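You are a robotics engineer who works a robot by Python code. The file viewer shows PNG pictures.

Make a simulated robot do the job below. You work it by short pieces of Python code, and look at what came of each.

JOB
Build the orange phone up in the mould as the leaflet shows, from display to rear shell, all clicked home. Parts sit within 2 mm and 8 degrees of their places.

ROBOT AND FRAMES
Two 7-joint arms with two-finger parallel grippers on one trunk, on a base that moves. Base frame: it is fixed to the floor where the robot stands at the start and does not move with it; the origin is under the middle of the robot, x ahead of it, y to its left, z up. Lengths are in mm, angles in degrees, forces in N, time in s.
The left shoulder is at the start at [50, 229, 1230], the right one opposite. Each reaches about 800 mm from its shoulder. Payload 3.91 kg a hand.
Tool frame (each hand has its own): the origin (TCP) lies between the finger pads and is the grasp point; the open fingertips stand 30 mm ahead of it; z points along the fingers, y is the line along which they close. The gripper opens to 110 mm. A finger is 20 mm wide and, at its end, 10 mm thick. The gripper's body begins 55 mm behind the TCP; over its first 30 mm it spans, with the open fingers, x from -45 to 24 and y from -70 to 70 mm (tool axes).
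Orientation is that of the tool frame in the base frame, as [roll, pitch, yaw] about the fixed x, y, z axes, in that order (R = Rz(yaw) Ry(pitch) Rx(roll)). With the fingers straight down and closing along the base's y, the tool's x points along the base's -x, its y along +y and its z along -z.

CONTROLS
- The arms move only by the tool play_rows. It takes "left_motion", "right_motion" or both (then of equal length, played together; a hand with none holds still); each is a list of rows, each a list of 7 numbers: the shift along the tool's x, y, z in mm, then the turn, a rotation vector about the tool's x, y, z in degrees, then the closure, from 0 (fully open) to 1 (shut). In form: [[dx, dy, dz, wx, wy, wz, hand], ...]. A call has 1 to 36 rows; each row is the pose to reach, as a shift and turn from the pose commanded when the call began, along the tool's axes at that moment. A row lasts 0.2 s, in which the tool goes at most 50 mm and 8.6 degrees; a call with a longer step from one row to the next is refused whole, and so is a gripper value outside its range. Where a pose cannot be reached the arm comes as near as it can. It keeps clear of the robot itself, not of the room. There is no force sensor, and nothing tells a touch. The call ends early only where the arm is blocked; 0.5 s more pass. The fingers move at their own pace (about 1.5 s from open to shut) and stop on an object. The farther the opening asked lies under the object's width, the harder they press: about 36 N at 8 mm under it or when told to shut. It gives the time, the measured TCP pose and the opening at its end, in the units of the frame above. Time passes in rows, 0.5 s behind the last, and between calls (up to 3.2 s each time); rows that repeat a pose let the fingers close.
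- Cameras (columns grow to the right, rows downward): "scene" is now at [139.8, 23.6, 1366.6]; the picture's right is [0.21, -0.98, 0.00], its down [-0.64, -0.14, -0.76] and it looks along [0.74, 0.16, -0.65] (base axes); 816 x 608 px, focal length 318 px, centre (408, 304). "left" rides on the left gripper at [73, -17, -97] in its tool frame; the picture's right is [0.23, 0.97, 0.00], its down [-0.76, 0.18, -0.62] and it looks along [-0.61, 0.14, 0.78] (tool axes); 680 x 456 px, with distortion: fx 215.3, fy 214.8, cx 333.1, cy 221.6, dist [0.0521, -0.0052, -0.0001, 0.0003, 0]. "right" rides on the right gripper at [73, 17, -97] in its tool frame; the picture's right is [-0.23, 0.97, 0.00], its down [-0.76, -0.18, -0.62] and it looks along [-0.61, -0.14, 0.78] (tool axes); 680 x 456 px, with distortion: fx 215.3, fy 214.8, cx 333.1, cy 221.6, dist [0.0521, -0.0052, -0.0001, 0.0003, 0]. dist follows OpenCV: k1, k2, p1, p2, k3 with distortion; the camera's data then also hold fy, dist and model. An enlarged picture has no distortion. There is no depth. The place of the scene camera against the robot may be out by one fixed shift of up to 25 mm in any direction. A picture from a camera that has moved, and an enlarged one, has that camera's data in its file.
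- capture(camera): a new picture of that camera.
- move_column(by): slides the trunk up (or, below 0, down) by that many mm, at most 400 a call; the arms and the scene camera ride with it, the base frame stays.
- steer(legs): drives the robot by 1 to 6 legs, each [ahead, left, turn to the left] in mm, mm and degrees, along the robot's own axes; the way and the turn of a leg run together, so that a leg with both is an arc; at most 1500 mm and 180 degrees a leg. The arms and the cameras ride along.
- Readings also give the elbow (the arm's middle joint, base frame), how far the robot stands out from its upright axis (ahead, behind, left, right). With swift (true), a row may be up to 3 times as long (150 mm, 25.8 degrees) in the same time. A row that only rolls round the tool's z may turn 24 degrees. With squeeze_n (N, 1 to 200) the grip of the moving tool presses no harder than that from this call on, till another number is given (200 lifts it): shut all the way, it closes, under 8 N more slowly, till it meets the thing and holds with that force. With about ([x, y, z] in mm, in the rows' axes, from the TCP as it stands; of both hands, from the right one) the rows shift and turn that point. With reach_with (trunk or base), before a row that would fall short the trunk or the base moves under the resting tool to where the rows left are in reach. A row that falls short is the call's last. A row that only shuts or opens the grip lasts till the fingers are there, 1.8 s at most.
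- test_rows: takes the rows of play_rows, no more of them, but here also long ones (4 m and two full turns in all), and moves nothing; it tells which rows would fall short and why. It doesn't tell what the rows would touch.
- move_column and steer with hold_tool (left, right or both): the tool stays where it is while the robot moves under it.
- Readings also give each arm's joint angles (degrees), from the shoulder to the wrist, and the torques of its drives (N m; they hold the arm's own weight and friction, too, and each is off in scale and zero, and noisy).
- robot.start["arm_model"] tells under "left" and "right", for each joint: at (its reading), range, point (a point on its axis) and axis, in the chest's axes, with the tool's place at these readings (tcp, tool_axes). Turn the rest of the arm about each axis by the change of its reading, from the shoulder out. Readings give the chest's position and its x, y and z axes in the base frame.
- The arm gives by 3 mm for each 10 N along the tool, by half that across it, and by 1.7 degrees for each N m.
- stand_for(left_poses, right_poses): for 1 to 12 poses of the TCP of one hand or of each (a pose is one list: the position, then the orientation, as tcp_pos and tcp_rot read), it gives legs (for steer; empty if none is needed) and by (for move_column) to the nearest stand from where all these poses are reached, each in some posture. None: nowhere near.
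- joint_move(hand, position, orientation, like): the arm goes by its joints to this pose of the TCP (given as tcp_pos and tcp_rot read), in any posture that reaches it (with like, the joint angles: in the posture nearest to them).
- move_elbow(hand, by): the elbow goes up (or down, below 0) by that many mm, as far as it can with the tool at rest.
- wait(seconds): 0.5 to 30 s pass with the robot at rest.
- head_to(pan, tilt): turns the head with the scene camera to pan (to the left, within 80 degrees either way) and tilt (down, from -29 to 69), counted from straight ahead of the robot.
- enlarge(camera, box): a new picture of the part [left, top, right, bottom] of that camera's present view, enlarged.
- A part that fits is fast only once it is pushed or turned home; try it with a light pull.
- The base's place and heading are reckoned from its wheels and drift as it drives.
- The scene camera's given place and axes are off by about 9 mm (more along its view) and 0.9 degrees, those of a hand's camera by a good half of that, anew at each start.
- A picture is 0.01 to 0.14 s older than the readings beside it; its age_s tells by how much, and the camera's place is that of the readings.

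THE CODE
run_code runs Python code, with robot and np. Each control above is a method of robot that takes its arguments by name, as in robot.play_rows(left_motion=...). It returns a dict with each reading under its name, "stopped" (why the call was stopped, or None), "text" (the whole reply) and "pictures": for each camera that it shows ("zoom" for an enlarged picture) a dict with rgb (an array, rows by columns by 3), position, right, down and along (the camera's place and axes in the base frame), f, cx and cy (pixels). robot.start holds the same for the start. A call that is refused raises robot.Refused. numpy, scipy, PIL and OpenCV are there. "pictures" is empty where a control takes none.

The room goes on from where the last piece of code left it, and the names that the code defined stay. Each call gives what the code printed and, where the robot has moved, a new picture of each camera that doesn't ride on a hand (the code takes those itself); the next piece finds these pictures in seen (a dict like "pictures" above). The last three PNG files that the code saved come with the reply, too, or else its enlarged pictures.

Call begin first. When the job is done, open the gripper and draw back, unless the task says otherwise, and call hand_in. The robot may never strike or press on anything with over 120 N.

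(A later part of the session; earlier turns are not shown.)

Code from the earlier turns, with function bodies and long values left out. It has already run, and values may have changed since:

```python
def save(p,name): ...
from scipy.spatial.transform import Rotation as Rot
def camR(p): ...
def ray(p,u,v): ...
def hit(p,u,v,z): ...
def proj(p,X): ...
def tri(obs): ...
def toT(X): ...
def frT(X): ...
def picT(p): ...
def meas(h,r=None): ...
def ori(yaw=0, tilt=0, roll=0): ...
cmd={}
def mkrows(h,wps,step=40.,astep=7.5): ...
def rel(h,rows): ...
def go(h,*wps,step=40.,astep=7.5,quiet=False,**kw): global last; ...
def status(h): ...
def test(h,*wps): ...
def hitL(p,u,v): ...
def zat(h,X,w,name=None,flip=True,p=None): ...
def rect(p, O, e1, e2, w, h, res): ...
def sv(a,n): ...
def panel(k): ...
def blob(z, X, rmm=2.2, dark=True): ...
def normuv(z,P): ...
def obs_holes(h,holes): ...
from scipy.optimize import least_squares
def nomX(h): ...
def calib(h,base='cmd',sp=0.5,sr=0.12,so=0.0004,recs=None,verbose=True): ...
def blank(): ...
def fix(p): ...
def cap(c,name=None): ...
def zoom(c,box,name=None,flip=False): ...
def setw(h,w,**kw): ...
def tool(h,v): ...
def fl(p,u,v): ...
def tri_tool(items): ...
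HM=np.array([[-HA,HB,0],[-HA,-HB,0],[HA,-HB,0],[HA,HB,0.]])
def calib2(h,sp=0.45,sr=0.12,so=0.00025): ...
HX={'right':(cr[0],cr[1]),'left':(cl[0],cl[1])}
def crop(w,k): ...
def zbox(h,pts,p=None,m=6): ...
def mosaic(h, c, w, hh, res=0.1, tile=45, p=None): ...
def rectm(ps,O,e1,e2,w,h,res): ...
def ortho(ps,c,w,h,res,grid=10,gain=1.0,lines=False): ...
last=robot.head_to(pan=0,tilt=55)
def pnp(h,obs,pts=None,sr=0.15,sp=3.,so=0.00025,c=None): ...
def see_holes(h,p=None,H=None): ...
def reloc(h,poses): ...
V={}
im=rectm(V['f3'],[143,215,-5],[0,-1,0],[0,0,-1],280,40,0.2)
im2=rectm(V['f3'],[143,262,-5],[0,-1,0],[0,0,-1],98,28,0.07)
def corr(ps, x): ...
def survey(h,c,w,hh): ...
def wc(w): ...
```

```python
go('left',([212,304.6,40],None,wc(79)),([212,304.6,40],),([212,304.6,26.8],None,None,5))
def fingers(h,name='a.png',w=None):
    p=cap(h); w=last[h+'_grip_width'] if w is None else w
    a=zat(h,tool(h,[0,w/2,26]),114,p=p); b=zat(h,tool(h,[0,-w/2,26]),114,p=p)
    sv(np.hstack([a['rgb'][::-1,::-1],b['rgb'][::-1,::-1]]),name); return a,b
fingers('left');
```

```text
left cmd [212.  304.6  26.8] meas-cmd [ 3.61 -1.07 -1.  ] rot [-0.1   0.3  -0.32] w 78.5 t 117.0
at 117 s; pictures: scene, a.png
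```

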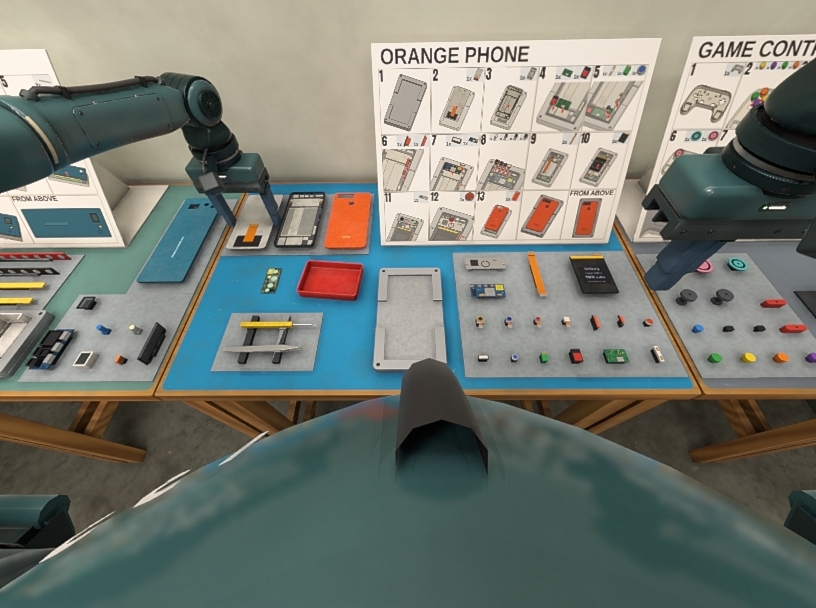

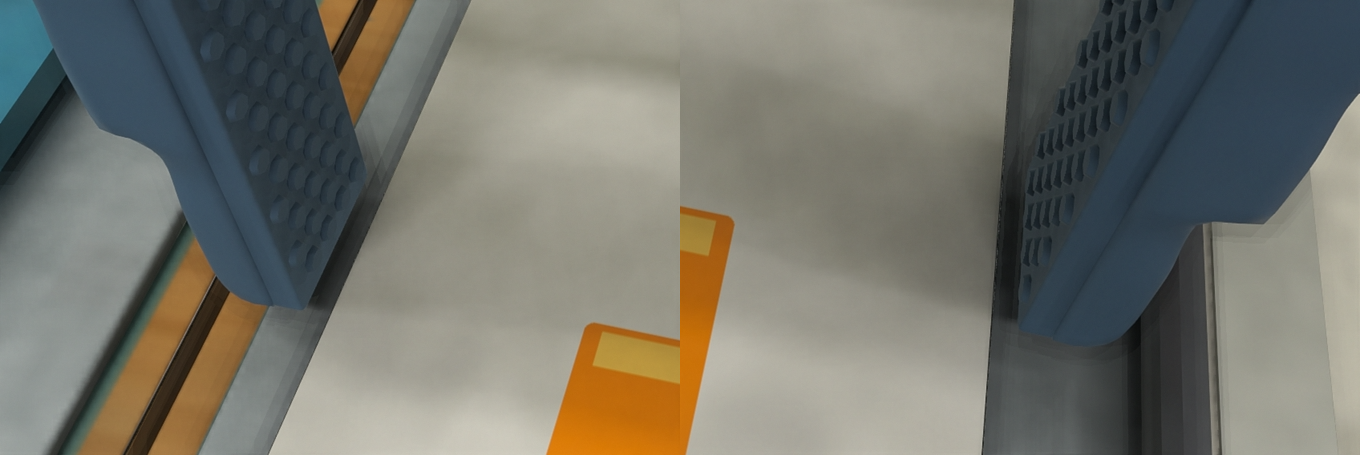

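```python
def edge(ps,axis,pos,lo,hi,z,srch=2.0,sign=0,res=0.04,ch=None,ret=False):
    # axis 'x': an edge at x=pos running from y=lo..hi ; axis 'y' likewise. sign: +1 brighter toward + axis
    if axis=='x': im=rectm(ps,[pos,(lo+hi)/2,z],[1,0,0],[0,1,0],2*srch,abs(hi-lo),res)
    else: im=rectm(ps,[(lo+hi)/2,pos,z],[0,1,0],[1,0,0],2*srch,abs(hi-lo),res)
    im=im.astype(float); pr=np.median(im,0)
    from scipy.ndimage import gaussian_filter1d as gf
    g=gf(pr,2.0,axis=0,order=1,mode='nearest')
    s=np.linalg.norm(g,axis=1) if sign==0 else sign*(g.mean(1) if ch is None else g@np.array(ch,float))
    i=int(np.argmax(s[2:-2]))+2; a,b,c=s[i-1:i+2]; i=i+0.5*(a-c)/(a-2*b+c-1e-9)
    return pos+(i-im.shape[1]/2)*res
def dispedges(ps,cx,cy,z):
    L1=edge(ps,'y',cy+36.4,cx-60,cx-45,z,2.5,-1);L2=edge(ps,'y',cy+36.4,cx+45,cx+60,z,2.5,-1)
    R1=edge(ps,'y',cy-36.4,cx-60,cx-45,z,2.5,1);R2=edge(ps,'y',cy-36.4,cx+45,cx+60,z,2.5,1)
    N=edge(ps,'x',cx-77,cy-10,cy+10,z,2.5,1);F=edge(ps,'x',cx+77,cy-10,cy+10,z,2.5,-1)
    print('L',L1,L2,'R',R1,R2,'N,F',N,F,'w',L1-R1,L2-R2,'len',F-N)
dispedges(V['d1'],220.3,304.6,0)
V['d2']=mosaic('left',[220,304,-1],90,170); dispedges(V['d2'],220.3,304.6,0)
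go('left',(None,None,wc(60)),squeeze_n=18)
go('left',(None,None,wc(60)),(None,),(None,))
fingers('left');
```

```text
L 341.01114873686413 340.7857856699618 R 268.5329824724668 268.19709203193213 N,F 142.9474699212597 296.81547395833655 w 72.47816626439732 72.58869363802967 len 153.86800403707684
L 340.188990565272 339.954984612685 R 268.0210984511996 267.7230334932307 N,F 142.2404039267928 297.507865969548 w 72.1678921140724 72.23195111945432 len 155.2674620427552
left cmd [212.  304.6  26.8] meas-cmd [ 3.61 -1.07 -1.2 ] rot [-0.1   0.2  -0.32] w 73.0 t 117.7
left cmd [212.  304.6  26.8] meas-cmd [ 3.61 -1.07 -1.2 ] rot [-0.1   0.3  -0.32] w 73.0 t 118.4
at 118 s; pictures: scene, a.png
```

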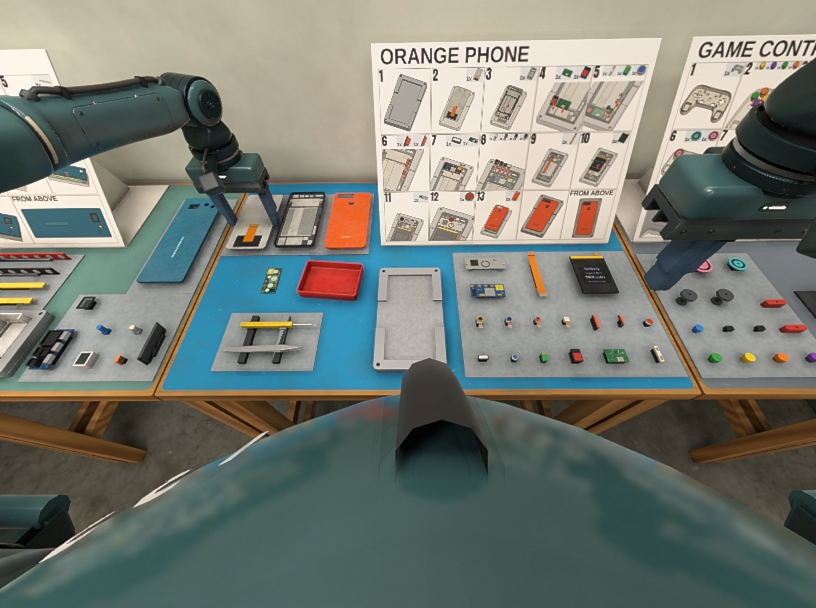

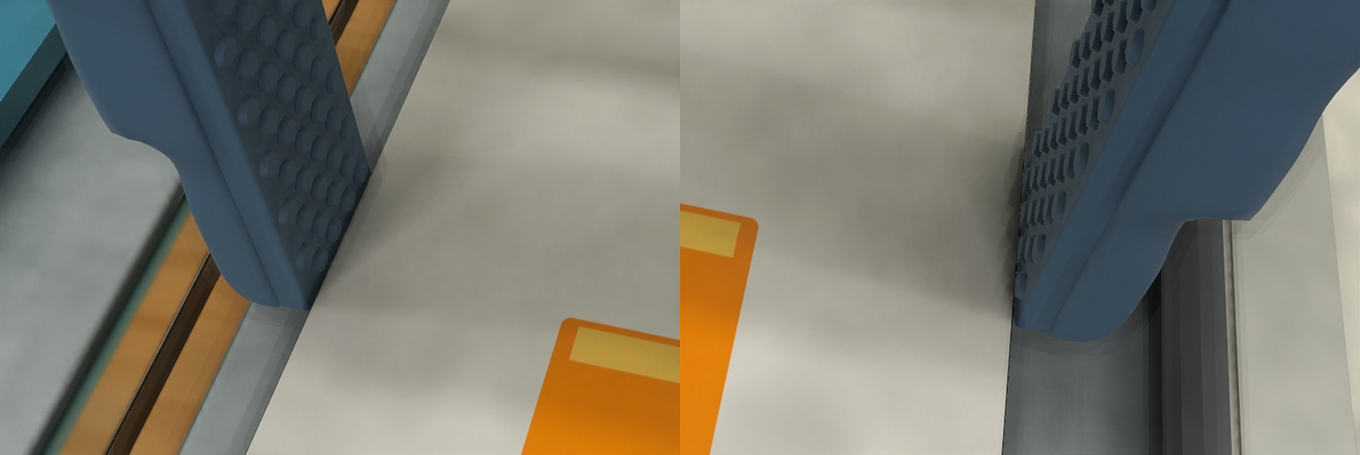

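```python
def toolview(ps,h=None):
    # re-express pictures in a hand-fixed frame: origin at TCP, axes as the world's when the hand is at ori(0)
    out=[]
    for p in ps:
        q=dict(p); q['cmd']=[np.zeros(3),ori(0)]; out.append(fix(q))
    return out
def inhand(h,c,w,hh):
    c=np.array(c,float); Q=cmd[h][1]@ori(0).T
    p=cap(h); pt=toolview([p])[0]
    return toolview(mosaic(h,c,w,hh,p=pt)[0:1]*0+[p]+mosaic(h,c,w,hh,p=pt)[1:]) if False else toolview(mosaic(h,c,w,hh,p=pt))
T0=inhand('left',[8,0,-28],90,170); dispedges(T0,8,-0.2,-28.1)
go('left',([212,304.6,32],None,None,2.5))
T1=inhand('left',[8,0,-28],90,170); dispedges(T1,8,-0.2,-28.1)
m=V['m1']
print('cavity',edge(m,'y',37,-70,-30,0,1.5,1),edge(m,'y',37,30,70,0,1.5,1),edge(m,'y',-37,-70,-30,0,1.5,-1),edge(m,'y',-37,30,70,0,1.5,-1),edge(m,'x',77.7,-20,20,0,1.5,1),edge(m,'x',-77.7,-20,20,0,1.5,-1))
sv(ortho(T1,[8,0,-28.1],110,180,0.25),'a.png')
```

```text
L 36.52669726325954 36.1200022240173 R -36.436155528909815 -36.852340837135145 N,F -69.70344252401956 86.69138322552654 w 72.96285279216936 72.97234306115244 len 156.3948257495461
left cmd [212.  304.6  32. ] meas-cmd [ 3.37 -0.86 -2.  ] rot [-0.1   0.2  -0.32] w 73.0 t 119.2
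L 36.52710651704293 36.11347293831849 R -36.43644214176353 -36.855418551465014 N,F -69.70474305697694 83.47999999863664 w 72.96354865880646 72.9688914897835 len 153.18474305561358
cavity 37.1881262669184 37.12766001516505 -37.17188582726783 -37.158571896964254 77.68041294758392 -77.96860794265687
at 119 s; pictures: scene, a.png
```

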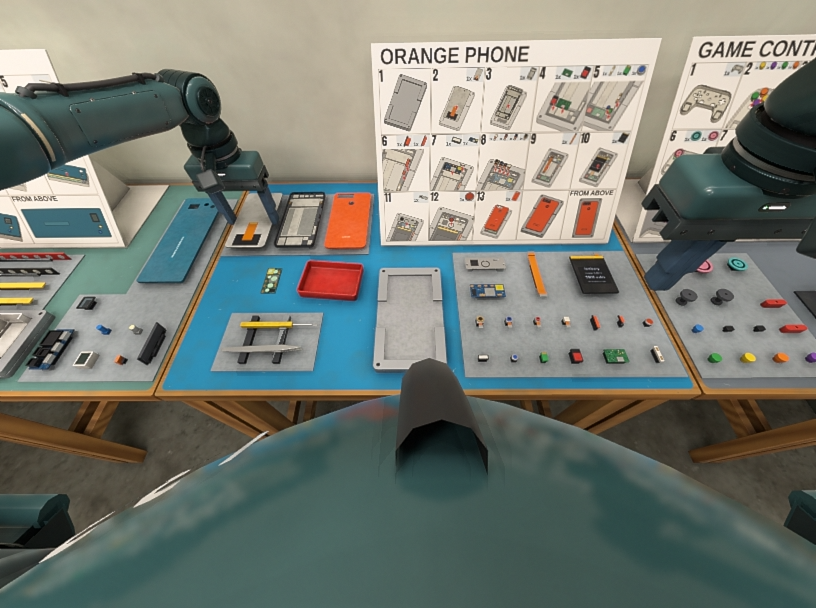

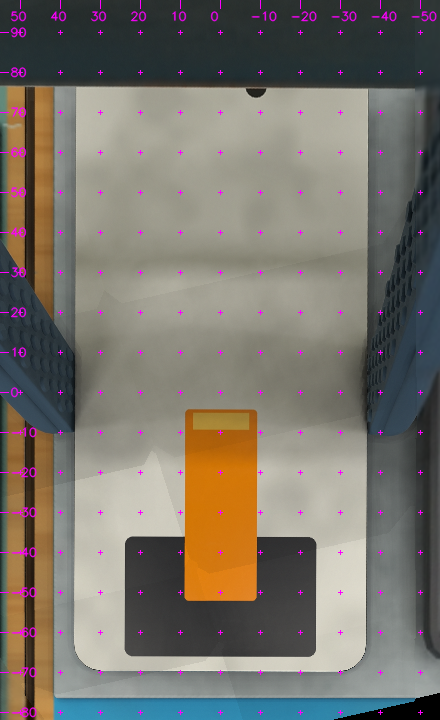

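```python
from scipy.ndimage import gaussian_filter1d as gf
def blueedge(ps,axis,pos,lo,hi,z,out,srch=2.0,res=0.05):
    if axis=='x': im=rectm(ps,[pos,(lo+hi)/2,z],[1,0,0],[0,1,0],2*srch,abs(hi-lo),res)
    else: im=rectm(ps,[(lo+hi)/2,pos,z],[0,1,0],[1,0,0],2*srch,abs(hi-lo),res)
    if (im.sum(2)==0).mean()>0.02: return None
    im=im.astype(float); 
    res_=[]
    for part in np.array_split(im,3):
        pr=np.median(part,0); o,i_=(pr[-4:].mean(0),pr[:4].mean(0)) if out>0 else (pr[:4].mean(0),pr[-4:].mean(0))
        if not(o[2]>1.6*o[0]+10 and o[2]>80 and abs(i_[2]-i_[0])<35 and i_[0]>85): return None
        s=-out*gf(pr[:,0],2.0,order=1,mode='nearest'); i=int(np.argmax(s[2:-2]))+2; a,b,c=s[i-1:i+2]; i=i+0.5*(a-c)/(a-2*b+c-1e-9)
        res_.append(pos+(i-im.shape[1]/2)*res)
    return np.mean(res_) if np.ptp(res_)<0.35 else None
for s in (1,-1):
    print([blueedge(V['m1'],'y',s*51.6,a,a+16,0,s) for a in (-82,-64,-46,30,48,66)],[blueedge(V['m1'],'x',s*92.4,a,a+16,0,s) for a in (-38,-8,22)])
go('left',([212,304.6,60],None,None,15),([100,200,75],None,None,25),([-7.65,0.13,60],ori(0.227),None,25),([-7.65,0.13,35],None,None,8))
blank()
```

```text
[np.float64(51.683640864083934), np.float64(51.674979120574584), np.float64(51.657801683285605), np.float64(51.66159978596807), np.float64(51.658055801433754), np.float64(51.65015713888561)] [np.float64(92.32377759354318), np.float64(92.31134992781058), np.float64(92.26379469477654)]
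[np.float64(-51.64667411859582), np.float64(-51.65392137156487), np.float64(-51.66453176841335), np.float64(-51.68364917112414), np.float64(-51.680615794216315), np.float64(-51.69579174037551)] [np.float64(-92.44116083372397), np.float64(-92.45195291949419), np.float64(-92.45899489663704)]
left cmd [-7.65  0.13 35.  ] meas-cmd [ 0.7   0.23 -0.5 ] rot [-0.1   0.2  -0.45] w 73.0 t 124.3
at 124 s; pictures: scene, n.png
```

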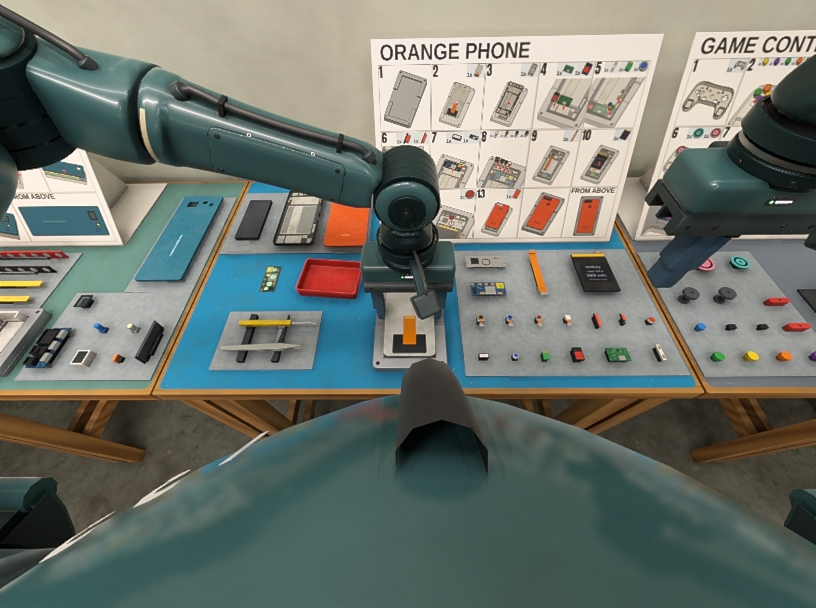

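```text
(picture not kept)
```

```python
MEDG=[('y',s*51.67,a,a+14,s) for s in (1,-1) for a in (-82,-62,-42,28,48,68)]+[('x',x,a,a+16,int(np.sign(x))) for x in (92.3,-92.45) for a in (-38,-8,22)]
def locate(h,verbose=True,extra=None,guess=None):
    p=cap(h); t,R=HX[h]
    if guess is not None: p=corr([p],guess)[0]
    pts=[];zs=[]
    def getz(X,seg=None):
        P=np.atleast_2d(X if seg is None else seg)
        uv=proj(p,P)
        if not(np.all(uv[:,0]>4) and np.all(uv[:,0]<676) and np.all(uv[:,1]>4) and np.all(uv[:,1]<290) and np.all((P-p['position'])@p['along']>20)): return None
        for z in zs:
            w=proj(z,P)
            if np.all(w>25) and np.all(w[:,0]<655) and np.all(w[:,1]<430): return z
        z=zat(h,np.array(X,float),114,p=p)
        if guess is not None: z=corr([z],guess)[0]
        zs.append(z); return z
    ob={}
    for i,X in enumerate(HM):
        z=getz(X,X+np.array([[4,4,0],[-4,-4,0],[4,-4,0],[-4,4,0]]))
        if z is None: continue
        b=blob(z,X)
        if b and 22<b[1]<31: ob[i]=normuv(z,b[0])
    eo=[]
    for ax,pos,lo,hi,out in MEDG:
        mk=(lambda a,b:[a,b,0]) if ax=='x' else (lambda a,b:[b,a,0])
        z=getz(mk(pos,(lo+hi)/2),np.array([mk(pos-2,lo),mk(pos+2,lo),mk(pos-2,hi),mk(pos+2,hi)]))
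        if z is None: continue
        e=blueedge([z],ax,pos,lo,hi,0,out)
        if e is not None: eo.append((0 if ax=='x' else 1,pos,normuv(z,np.array(mk(e,(lo+hi)/2)))))
    p0,Q0=cmd[h]
    def f(x):
        P=p0+x[:3];Q=Rot.from_rotvec(np.radians(x[3:])).as_matrix()@Q0; o=P+Q@t; M=Q@R; out=[]
        for i,uv in ob.items():
            d=M@np.r_[uv,1]; out+=list(((o-d*o[2]/d[2])-HM[i])[:2]/0.06)
        for k,pos,uv in eo:
            d=M@np.r_[uv,1]; out.append(((o-d*o[2]/d[2])[k]-pos)/0.06)
        return np.r_[out,x[:3]/3,x[3:]/np.array([.2,.2,.5])]
    s=least_squares(f,np.zeros(6),loss='soft_l1'); sd=np.sqrt(np.diag(np.linalg.inv(s.jac.T@s.jac)))
    J=s.jac; 
    if verbose: print(h,'holes',list(ob),'edges',len(eo),'err',s.x,'sd',sd,'cost',round(2*s.cost,1),'-> tcp',p0+s.x[:3])
    return s.x
x=locate('left')
T1=inhand('left',[8,0,-28],90,170); dispedges(T1,8,-0.2,-28.1)
ps=corr(mosaic('left',[0,0,0],110,190),x); sv(ortho(ps,[0,0,6.9+x[2]],120,200,0.22),'a.png')
```

```text
left holes [0] edges 9 err [-0.25  0.38 -0.06  0.01  0.06 -0.18] sd [0.13 0.19 0.13 0.19 0.13 0.06] cost 0.6 -> tcp [-7.9   0.51 34.94]
L 36.531540737915556 36.12131568665521 R -36.436245803247594 -36.860024145312785 N,F -69.72895395747126 82.99999999863664 w 72.96778654116315 72.981339831968 len 152.7289539561079
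at 124 s; pictures: a.png
```

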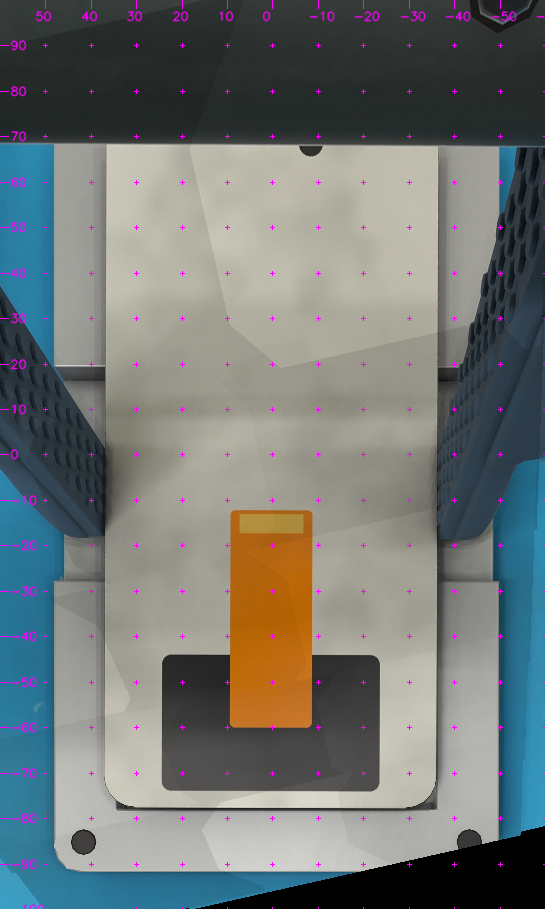

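```python
ERR={'left':x,'right':np.zeros(6)}
def aim(h,pos,R,step=5,g=None,quiet=True,rot=True):
    e=ERR[h]; Rc=Rot.from_rotvec(-np.radians([0,0,e[5] if rot else 0])).as_matrix()@R
    return go(h,(np.array(pos,float)-e[:3],Rc,g,step),quiet=quiet)
def servo(h,pos,R,tol=0.15,n=4,step=5,rtol=0.08):
    for i in range(n):
        aim(h,pos,R,step); ERR[h]=locate(h,verbose=False,guess=ERR[h])
        d=cmd[h][0]+ERR[h][:3]-pos; dr=np.degrees(Rot.from_matrix(Rot.from_rotvec(np.radians(ERR[h][3:])).as_matrix()@cmd[h][1]@R.T).as_rotvec())
        print('  servo off',d,dr,'err',ERR[h][:3])
        if np.all(abs(d[:2])<tol) and abs(d[2])<2*tol and abs(dr[2])<rtol: break
    return d
servo('left',np.array([-7.75,0.13,31.5]),ori(0.227)); blank()
```

```text
servo off [-0.3   0.35  0.6 ] [0.02 0.06 0.21] err [-0.55  0.72  0.54]
  servo off [ 0.63 -0.28 -0.06] [ 0.02  0.05 -0.06] err [0.08 0.44 0.48]
  servo off [-0.07 -0.15 -0.27] [ 0.02  0.08 -0.18] err [0.01 0.29 0.21]
  servo off [-0.19  0.29 -0.29] [ 0.02  0.07 -0.09] err [-0.18  0.58 -0.08]
at 126 s; pictures: scene, n.png
```

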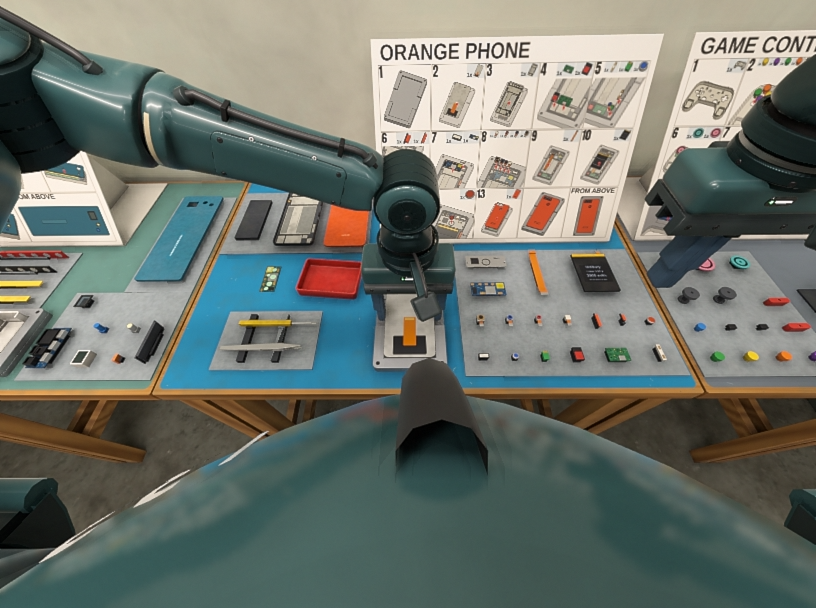

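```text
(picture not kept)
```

```python
locate('left',guess=ERR['left'])
last=robot.wait(seconds=1.5); locate('left',guess=ERR['left']); print(last['chest position'],last['left_joint angles'])
for i in range(3):
    go('left',(None,),(None,),quiet=True); locate('left',guess=ERR['left']); print(last['chest position'],last['left_joint angles'],last['left_joint torques'])
blank()
```

```text
left holes [0] edges 9 err [-0.19  0.57 -0.08  0.03  0.06 -0.3 ] sd [0.12 0.18 0.12 0.2  0.12 0.07] cost 1.0 -> tcp [-7.95  0.41 31.21]
left holes [0] edges 9 err [-0.24  0.53 -0.23  0.03  0.05  0.12] sd [0.12 0.18 0.12 0.2  0.12 0.07] cost 0.7 -> tcp [-7.99  0.37 31.06]
[286.0, -24.4, 1145.7] [99.9, 14.7, -111.5, 106.3, 94.5, -69.1, 88.9]
left holes [0] edges 9 err [-0.23  0.52 -0.22  0.03  0.05  0.12] sd [0.12 0.18 0.12 0.2  0.12 0.07] cost 0.7 -> tcp [-7.98  0.36 31.07]
[286.0, -24.4, 1145.7] [99.9, 14.7, -111.5, 106.3, 94.5, -69.1, 88.9] [13.27, 1.01, 5.84, -0.12, 0.05, -0.02, 0.11]
left holes [0] edges 9 err [-0.23  0.53 -0.23  0.03  0.05  0.12] sd [0.12 0.18 0.12 0.2  0.12 0.07] cost 0.7 -> tcp [-7.98  0.37 31.06]
[286.0, -24.4, 1145.7] [99.9, 14.7, -111.5, 106.3, 94.5, -69.1, 88.9] [13.3, 1.02, 5.8, -0.18, 0.08, -0.01, 0.11]
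left holes [0] edges 9 err [-0.23  0.54 -0.23  0.03  0.05  0.12] sd [0.12 0.18 0.12 0.2  0.12 0.07] cost 0.6 -> tcp [-7.98  0.38 31.06]
[286.0, -24.4, 1145.7] [99.9, 14.7, -111.5, 106.3, 94.5, -69.1, 88.9] [13.33, 1.0, 5.73, -0.12, 0.07, -0.01, 0.1]
at 129 s; pictures: scene, n.png
```

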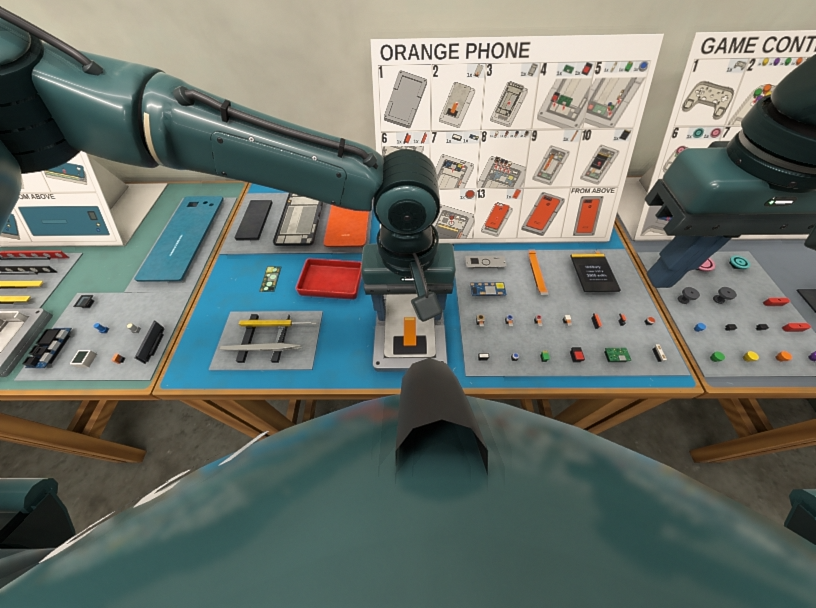

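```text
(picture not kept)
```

```python
def hold(h,n=5,**kw): return go(h,*[(None,)]*n,quiet=True,**kw)
def offs(h,pos,R):
    d=cmd[h][0]+ERR[h][:3]-pos; dr=np.degrees(Rot.from_matrix(Rot.from_rotvec(np.radians(ERR[h][3:])).as_matrix()@cmd[h][1]@R.T).as_rotvec()); return d,dr
def servo(h,pos,R,tol=0.2,n=5,step=5,rtol=0.15,gain=0.8,ztol=0.4):
    pos=np.array(pos,float)
    for i in range(n):
        if i==0: aim(h,pos,R,step)
        else:
            dd=d*gain*(abs(d)>np.array([tol,tol,ztol])/2); yy=dr[2]*0.6*(abs(dr[2])>rtol)
            go(h,(cmd[h][0]-dd,Rot.from_euler('z',-yy,degrees=True).as_matrix()@cmd[h][1]),quiet=True)
        hold(h); ERR[h]=locate(h,verbose=False,guess=ERR[h]); d,dr=offs(h,pos,R)
        print('  servo off',d,dr,'err',ERR[h][:3])
        if np.all(abs(d[:2])<tol) and abs(d[2])<ztol and abs(dr[2])<rtol: break
    return d
ERR['left']=locate('left',guess=ERR['left'])
servo('left',[-7.75,0.13,31.2],ori(0.227)); blank()
```

```text
left holes [0] edges 9 err [-0.22  0.54 -0.23  0.03  0.05  0.12] sd [0.12 0.18 0.12 0.2  0.12 0.07] cost 0.7 -> tcp [-7.98  0.38 31.06]
  servo off [-0.23 -0.76 -0.29] [ 0.02  0.07 -0.17] err [-0.45 -0.22 -0.52]
  servo off [ 0.76  0.25 -0.43] [ 0.02  0.07 -0.16] err [ 0.35  0.19 -0.89]
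  servo off [-0.19  0.27  0.42] [ 0.02  0.08 -0.15] err [ 0.01  0.4  -0.38]
  servo off [-0.22  0.24  0.41] [ 0.02  0.08 -0.16] err [-0.17  0.59 -0.06]
  servo off [-0.23  0.23  0.27] [0.02 0.07 0.33] err [-0.36  0.77  0.13]
at 137 s; pictures: scene, n.png
```

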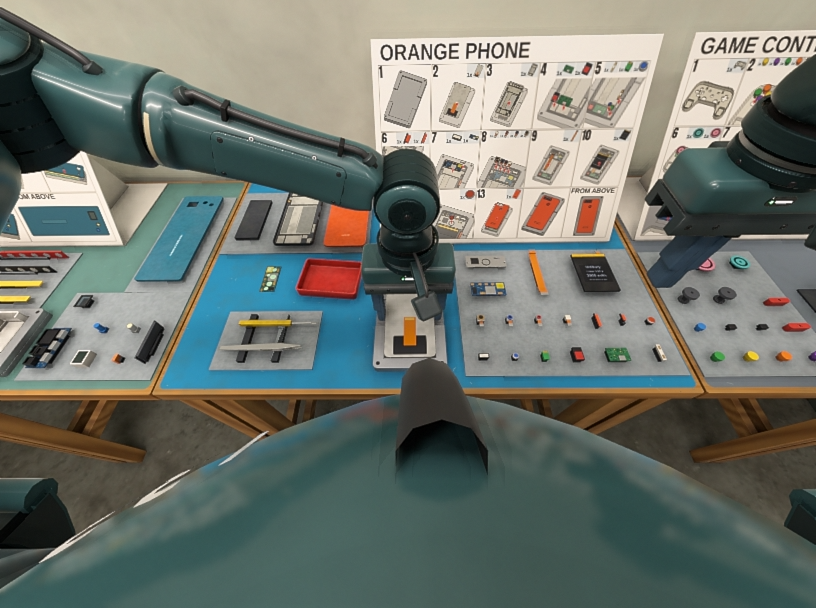

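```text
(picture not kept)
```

```python
print(np.degrees(Rot.from_matrix(cmd['left'][1]@ori(0).T).as_rotvec()),cmd['left'][0])
ERR['left']=np.array([-0.1,0.35,-0.1,0,0,-0.1])
aim('left',[-7.75,0.13,28.5],ori(0.227),step=0.7)
x=locate('left'); T1=inhand('left',[8,0,-28],90,170); dispedges(T1,8,-0.2,-28.1)
ps=corr(mosaic('left',[0,0,0],110,190),x); sv(ortho(ps,[-10,0,0],110,180,0.18),'a.png')
```

```text
[0.   0.   0.49] [-7.63 -0.41 31.34]
left holes [0] edges 9 err [-0.07  0.17  0.34  0.02  0.04  0.21] sd [0.12 0.18 0.12 0.2  0.12 0.07] cost 0.6 -> tcp [-7.72 -0.05 28.94]
L 36.558446662823286 36.13456375781423 R -36.41077604186605 -36.87738549731165 N,F -69.72408044008955 82.95999999863665 w 72.96922270468934 73.01194925512587 len 152.6840804387262
at 138 s; pictures: scene, a.png
```

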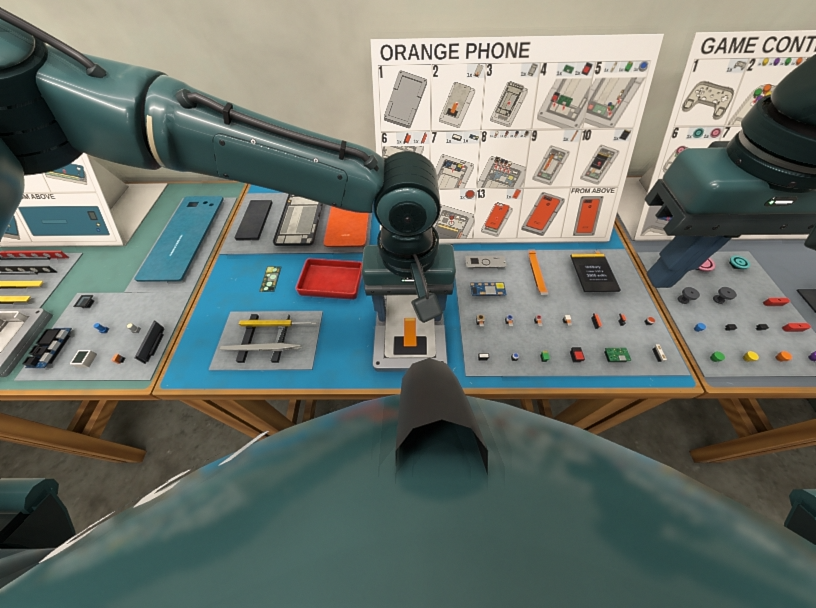

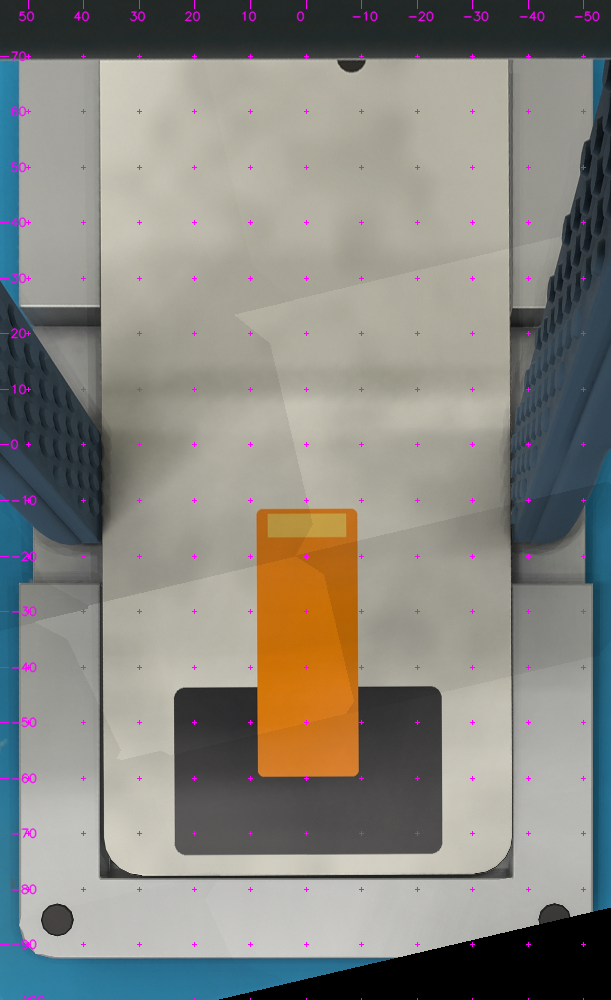

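```python
ERR['left']=np.array([-0.1,0.2,0.2,0,0,0.1])
aim('left',[-7.75,0.13,26.0],ori(0.227),step=0.7)
x=locate('left'); T1=inhand('left',[8,0,-28],90,170); dispedges(T1,8,-0.2,-28.1); print(last['left_joint torques'])
aim('left',[-7.75,0.13,25.0],ori(0.227),step=0.5)
x=locate('left'); T1=inhand('left',[8,0,-28],90,170); dispedges(T1,8,-0.2,-28.1); print(last['left_joint torques'])
blank()
```

```text
left holes [0] edges 8 err [ 0.01  0.06  0.55  0.03  0.07 -0.09] sd [0.16 0.17 0.13 0.2  0.17 0.09] cost 0.7 -> tcp [-7.64 -0.01 26.35]
L 36.53212540468554 36.15979058591569 R -36.406187793619594 -36.84067314636229 N,F -69.53255423367487 83.18 w 72.93831319830514 73.00046373227798 len 152.7125542336749
[12.8, 0.56, 5.63, -0.22, -0.01, 0.04, 0.1]
left holes [0] edges 8 err [ 0.03  0.1   0.62  0.03  0.07 -0.09] sd [0.15 0.17 0.13 0.2  0.17 0.09] cost 0.6 -> tcp [-7.62  0.03 25.42]
L 36.51868725854596 36.13388397334603 R -36.38999823618592 -36.83317950497856 N,F -69.40849480916194 83.52346060751042 w 72.90868549473188 72.96706347832459 len 152.93195541667234
[13.2, 0.57, 5.58, -0.18, 0.14, 0.01, 0.09]
at 139 s; pictures: scene, n.png
```

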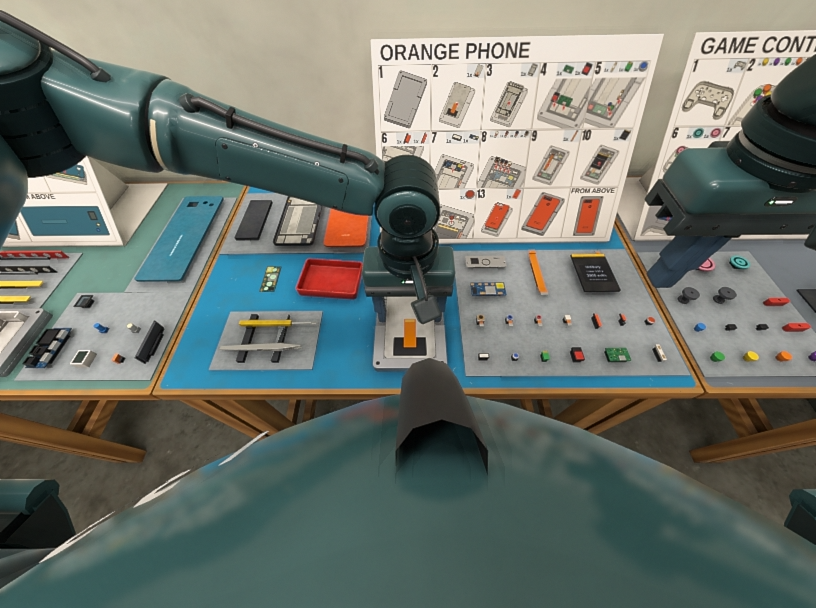

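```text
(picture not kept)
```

```python
for zz in (24.0,23.0):
    aim('left',[-7.65,0.13,zz],ori(0.227),step=0.5)
    x=locate('left'); T1=inhand('left',[8,0,-28],90,170); dispedges(T1,8,-0.2,-28.1); print(last['left_joint torques'])
blank()
```

```text
left holes [0] edges 8 err [-0.07  0.09  1.6   0.02  0.06 -0.09] sd [0.15 0.17 0.13 0.2  0.17 0.09] cost 0.8 -> tcp [-7.62  0.02 25.4 ]
L 36.519739889216154 36.13794493367523 R -36.39046985339552 -36.83372700807689 N,F -69.4110299271671 83.52965954652264 w 72.91020974261167 72.97167194175212 len 152.94068947368976
[12.32, 0.63, 5.18, 0.03, 0.02, 0.04, 0.12]
left holes [0] edges 8 err [-0.07  0.09  2.59  0.02  0.03 -0.07] sd [0.15 0.17 0.13 0.2  0.16 0.09] cost 1.0 -> tcp [-7.62  0.02 25.39]
L 36.53505322728129 36.12610528681566 R -36.39433468662007 -36.82921106959182 N,F -69.40531328700764 83.39023311275481 w 72.92938791390137 72.95531635640748 len 152.79554639976246
[11.84, 0.47, 4.64, 0.14, -0.09, 0.16, 0.16]
at 140 s; pictures: scene, n.png
```

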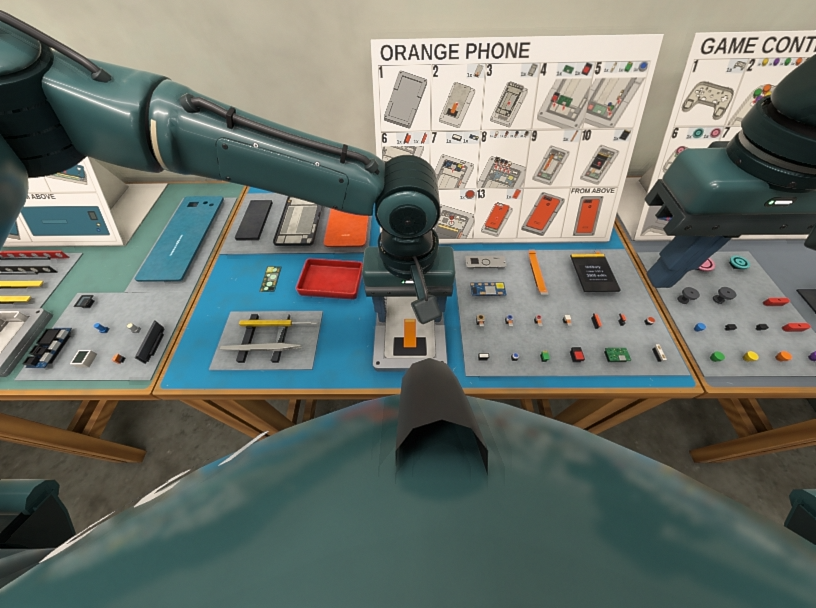

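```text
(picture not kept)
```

```python
ERR['left']=np.array([-0.1,0.1,0.0,0,0,0.0])
for zz in (25.5,27.0):
    aim('left',[-7.65,0.13,zz],ori(0.227),step=0.7)
    x=locate('left'); T1=inhand('left',[8,0,-28],90,170); dispedges(T1,8,-0.2,-28.1); print(last['left_joint torques'])
blank()
```

```text
left holes [0] edges 8 err [-0.06 -0.02 -0.12  0.02  0.03 -0.17] sd [0.15 0.17 0.13 0.2  0.16 0.09] cost 0.5 -> tcp [-7.61  0.01 25.38]
L 36.5375869162906 36.12732814294924 R -36.39571327816415 -36.82920380285028 N,F -69.41365164465955 83.52705508894559 w 72.93330019445474 72.95653194579953 len 152.94070673360514
[13.52, 1.4, 5.78, 0.35, 0.09, -0.05, 0.16]
left holes [0] edges 8 err [-0.12 -0.03 -0.2   0.03  0.07 -0.18] sd [0.16 0.18 0.14 0.2  0.17 0.09] cost 0.9 -> tcp [-7.67 -0.   26.8 ]
L 36.55647841579271 36.15207988301241 R -36.40233101269693 -36.85392638210756 N,F -69.5911421972924 83.14425748036167 w 72.95880942848964 73.00600626511996 len 152.73539967765407
[13.7, 1.35, 5.94, 0.15, 0.14, -0.08, 0.12]
at 142 s; pictures: scene, n.png
```

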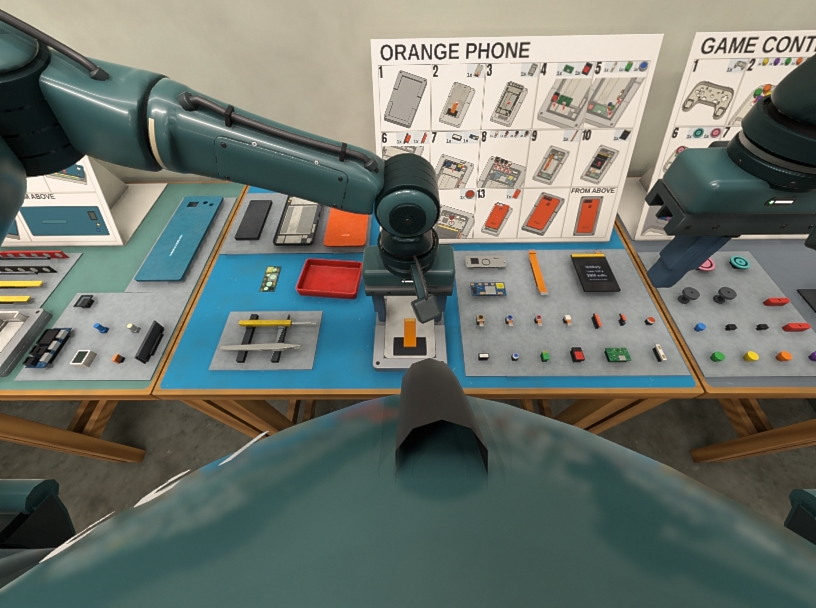

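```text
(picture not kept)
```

```python
aim('left',[-7.65,0.13,25.2],ori(0.227),step=0.7)
go('left',(None,None,wc(82)),quiet=True)
go('left',([-7.65,0,45],ori(0),None,6),(None,None,1.0),quiet=True)
def dispM(h):
    x=locate(h); ps=corr(mosaic(h,[0,0,-2.7],90,170),x); dispedges(ps,0,0,-2.7); return ps
go('left',([-7,0,60],),quiet=True); hold('left'); ps=dispM('left')
sv(ortho(ps,[0,0,-2.7],110,190,0.22),'a.png')
go('left',([-7,0,30],None,None,10),([-7,0,26],None,None,1),quiet=True); locate('left')
go('left',([-7,0,22],None,None,1),quiet=True); hold('left',3); locate('left'); print(last['left_joint torques'])
go('left',([-7,0,30],None,None,2),([-7,0,60],None,None,10),quiet=True); hold('left'); ps=dispM('left')
```

```text
left holes [0, 2] edges 13 err [ 0.44  0.1  -0.4  -0.08  0.13  0.05] sd [0.07 0.15 0.05 0.12 0.05 0.02] cost 1.3 -> tcp [-6.56  0.1  59.6 ]
L 36.57678738471418 36.5662195845837 R -36.34671344764872 -36.67043844297878 N,F -77.12888883385662 75.45789415428911 w 72.92350083236289 73.23665802756247 len 152.58678298814573
left holes [0] edges 9 err [0.32 0.   1.5  0.02 0.1  0.04] sd [0.06 0.16 0.08 0.2  0.06 0.03] cost 0.8 -> tcp [-6.68  0.   27.5 ]
left holes [0] edges 5 err [ 0.46 -0.27  4.91  0.    0.02  0.05] sd [0.08 0.18 0.29 0.2  0.2  0.07] cost 1.9 -> tcp [-6.54 -0.27 26.91]
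[9.59, 0.01, 3.12, -0.19, -0.19, 0.38, 0.11]
left holes [0, 2] edges 12 err [-0.53 -0.11 -1.06 -0.06  0.12  0.04] sd [0.07 0.15 0.05 0.12 0.05 0.02] cost 1.1 -> tcp [-7.53 -0.11 58.94]
L 36.393736779328705 36.88012090725605 R -36.514226488999675 -36.77768188472969 N,F -76.978321615358 79.02935726796073 w 72.90796326832839 73.65780279198574 len 156.00767888331873
at 156 s; pictures: scene, a.png
```

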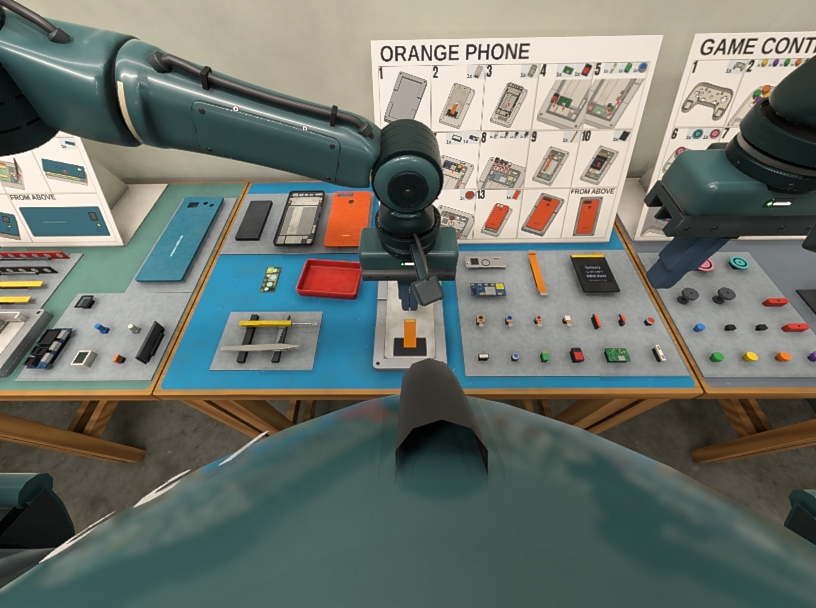

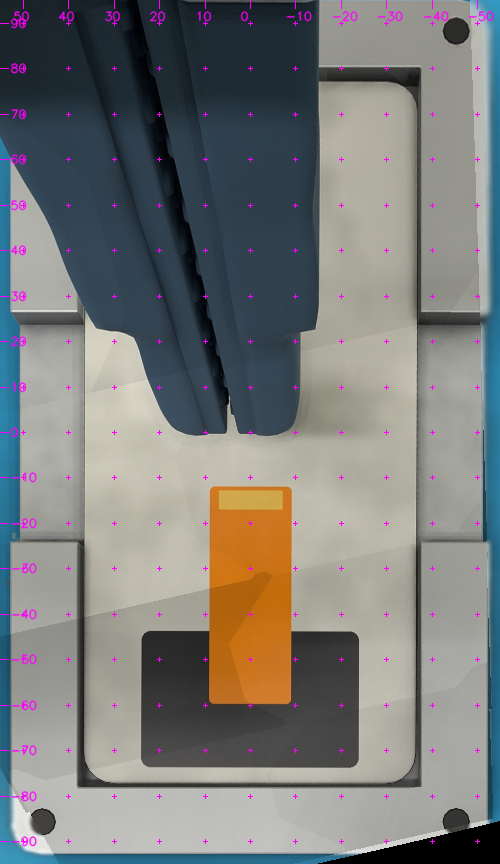

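```python
print(last['left_grip_width'])
go('left',(None,None,wc(81)),quiet=True)
go('left',([-7.65,0,40],None,None,10),([-7.65,0,25.3],None,None,2),quiet=True); locate('left')
go('left',(None,None,wc(60)),squeeze_n=10); hold('left',4); print(last['left_grip_width'])
x=locate('left'); T1=inhand('left',[8,0,-28],90,170); dispedges(T1,8,-0.2,-28.1)
go('left',([-7.65,0,27.3],None,None,0.7),quiet=True)
x=locate('left'); T1=inhand('left',[8,0,-28],90,170); dispedges(T1,8,-0.2,-28.1); print(last['left_joint torques'])
blank()
```

```text
0.5
left holes [0] edges 9 err [0.15 0.53 0.31 0.02 0.14 0.05] sd [0.06 0.16 0.07 0.2  0.06 0.03] cost 0.9 -> tcp [-7.5   0.53 25.61]
left cmd [-7.65  0.   25.3 ] meas-cmd [ 0.24  1.09 -0.1 ] rot [-0.1   0.2  -0.22] w 72.9 t 161.1
72.9
left holes [0] edges 8 err [0.16 0.46 0.17 0.03 0.06 0.02] sd [0.15 0.17 0.13 0.2  0.17 0.09] cost 0.5 -> tcp [-7.49  0.46 25.47]
L 36.363018696864074 36.28454670234807 R -36.508596771735384 -36.72074485894579 N,F -69.43753332700174 83.00091226972617 w 72.87161546859946 73.00529156129386 len 152.43844559672792
left holes [0] edges 9 err [ 0.22  0.41 -0.46  0.01  0.1   0.04] sd [0.12 0.17 0.12 0.19 0.13 0.07] cost 0.5 -> tcp [-7.43  0.41 26.84]
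L 36.39092338467705 36.315105417375634 R -36.529145409744665 -36.74976742508848 N,F -69.6671123440803 83.124512878741 w 72.92006879442172 73.06487284246411 len 152.7916252228213
[13.73, 1.41, 5.99, 0.07, 0.14, -0.07, 0.07]
at 163 s; pictures: scene, n.png
```

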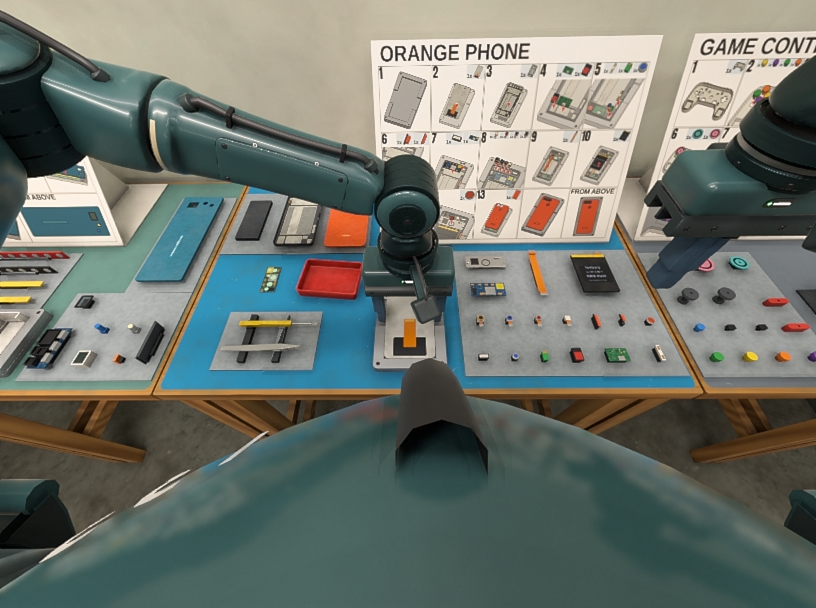

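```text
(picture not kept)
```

```python
go('left',([-7.65,0,25.0],None,None,0.7),quiet=True)
go('left',(None,None,wc(81)),quiet=True)
go('left',([-7.65,0,45],None,None,6),([-7.65,0,70],None,None,15),([100,170,85],),([212,214,70],),([212,214,45],None,None,10)); hold('left')
V['f4']=mosaic('left',[220,214,3],100,180)
sv(ortho(V['f4'],[220,214,3],110,180,0.16),'a.png')
```

```text
left cmd [212. 214.  45.] meas-cmd [ 2.01 -0.76 -1.4 ] rot [-0.1   0.3  -0.22] w 81.1 t 168.6
at 170 s; pictures: scene, a.png
```

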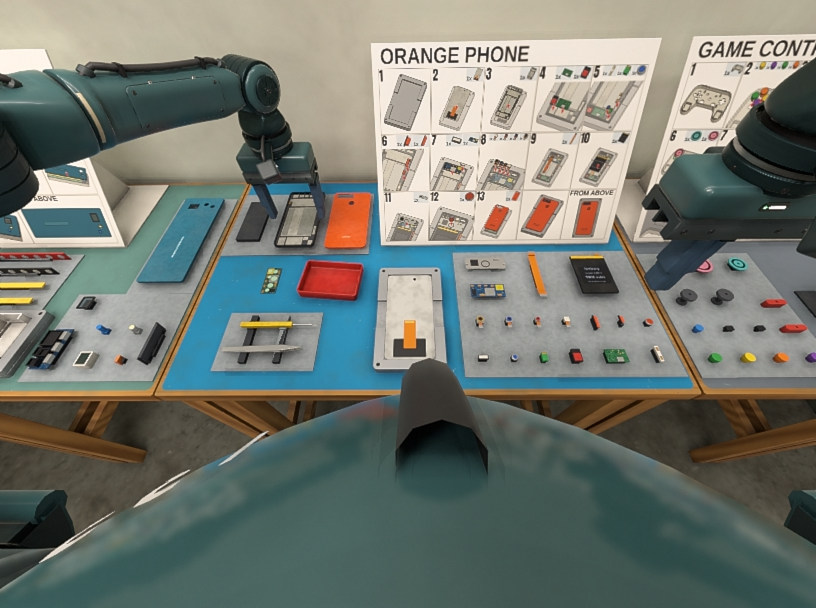

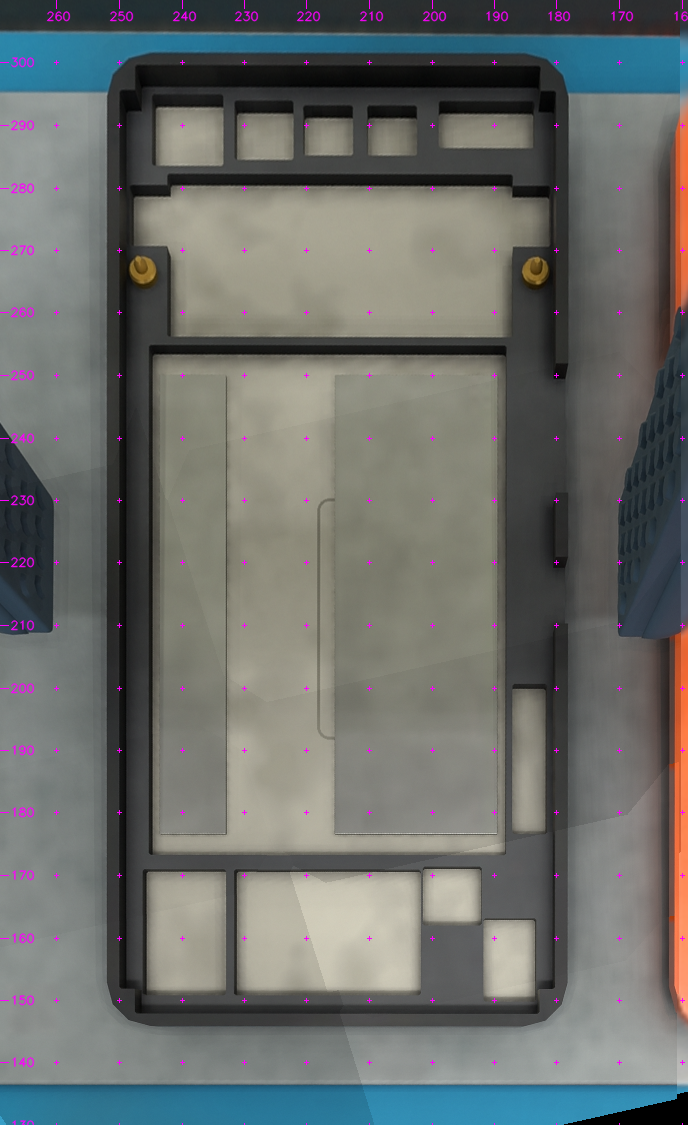

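```python
go('left',([215,215.1,45],None,None,5),([215,215.1,29],None,None,4),quiet=True); hold('left',3)
go('left',(None,None,wc(60)),squeeze_n=25); hold('left',4); print(last['left_grip_width'])
go('left',([215,215.1,36],None,None,2),([215,215.1,65],None,None,10),([100,170,80],None,None,25),([-8,0,60],None,None,25))
T1=inhand('left',[8,0,-25],90,170)
sv(ortho(T1,[8,0,-25],100,180,0.18,gain=1.5),'a.png')
```

```text
left cmd [215.  215.1  29. ] meas-cmd [ 1.89 -2.74 -1.4 ] rot [-0.1   0.2  -0.22] w 73.3 t 172.5
73.2
left cmd [-8.  0. 60.] meas-cmd [ 0.52  0.15 -0.2 ] rot [ 0.    0.2  -0.22] w 73.2 t 178.1
at 178 s; pictures: scene, a.png
```

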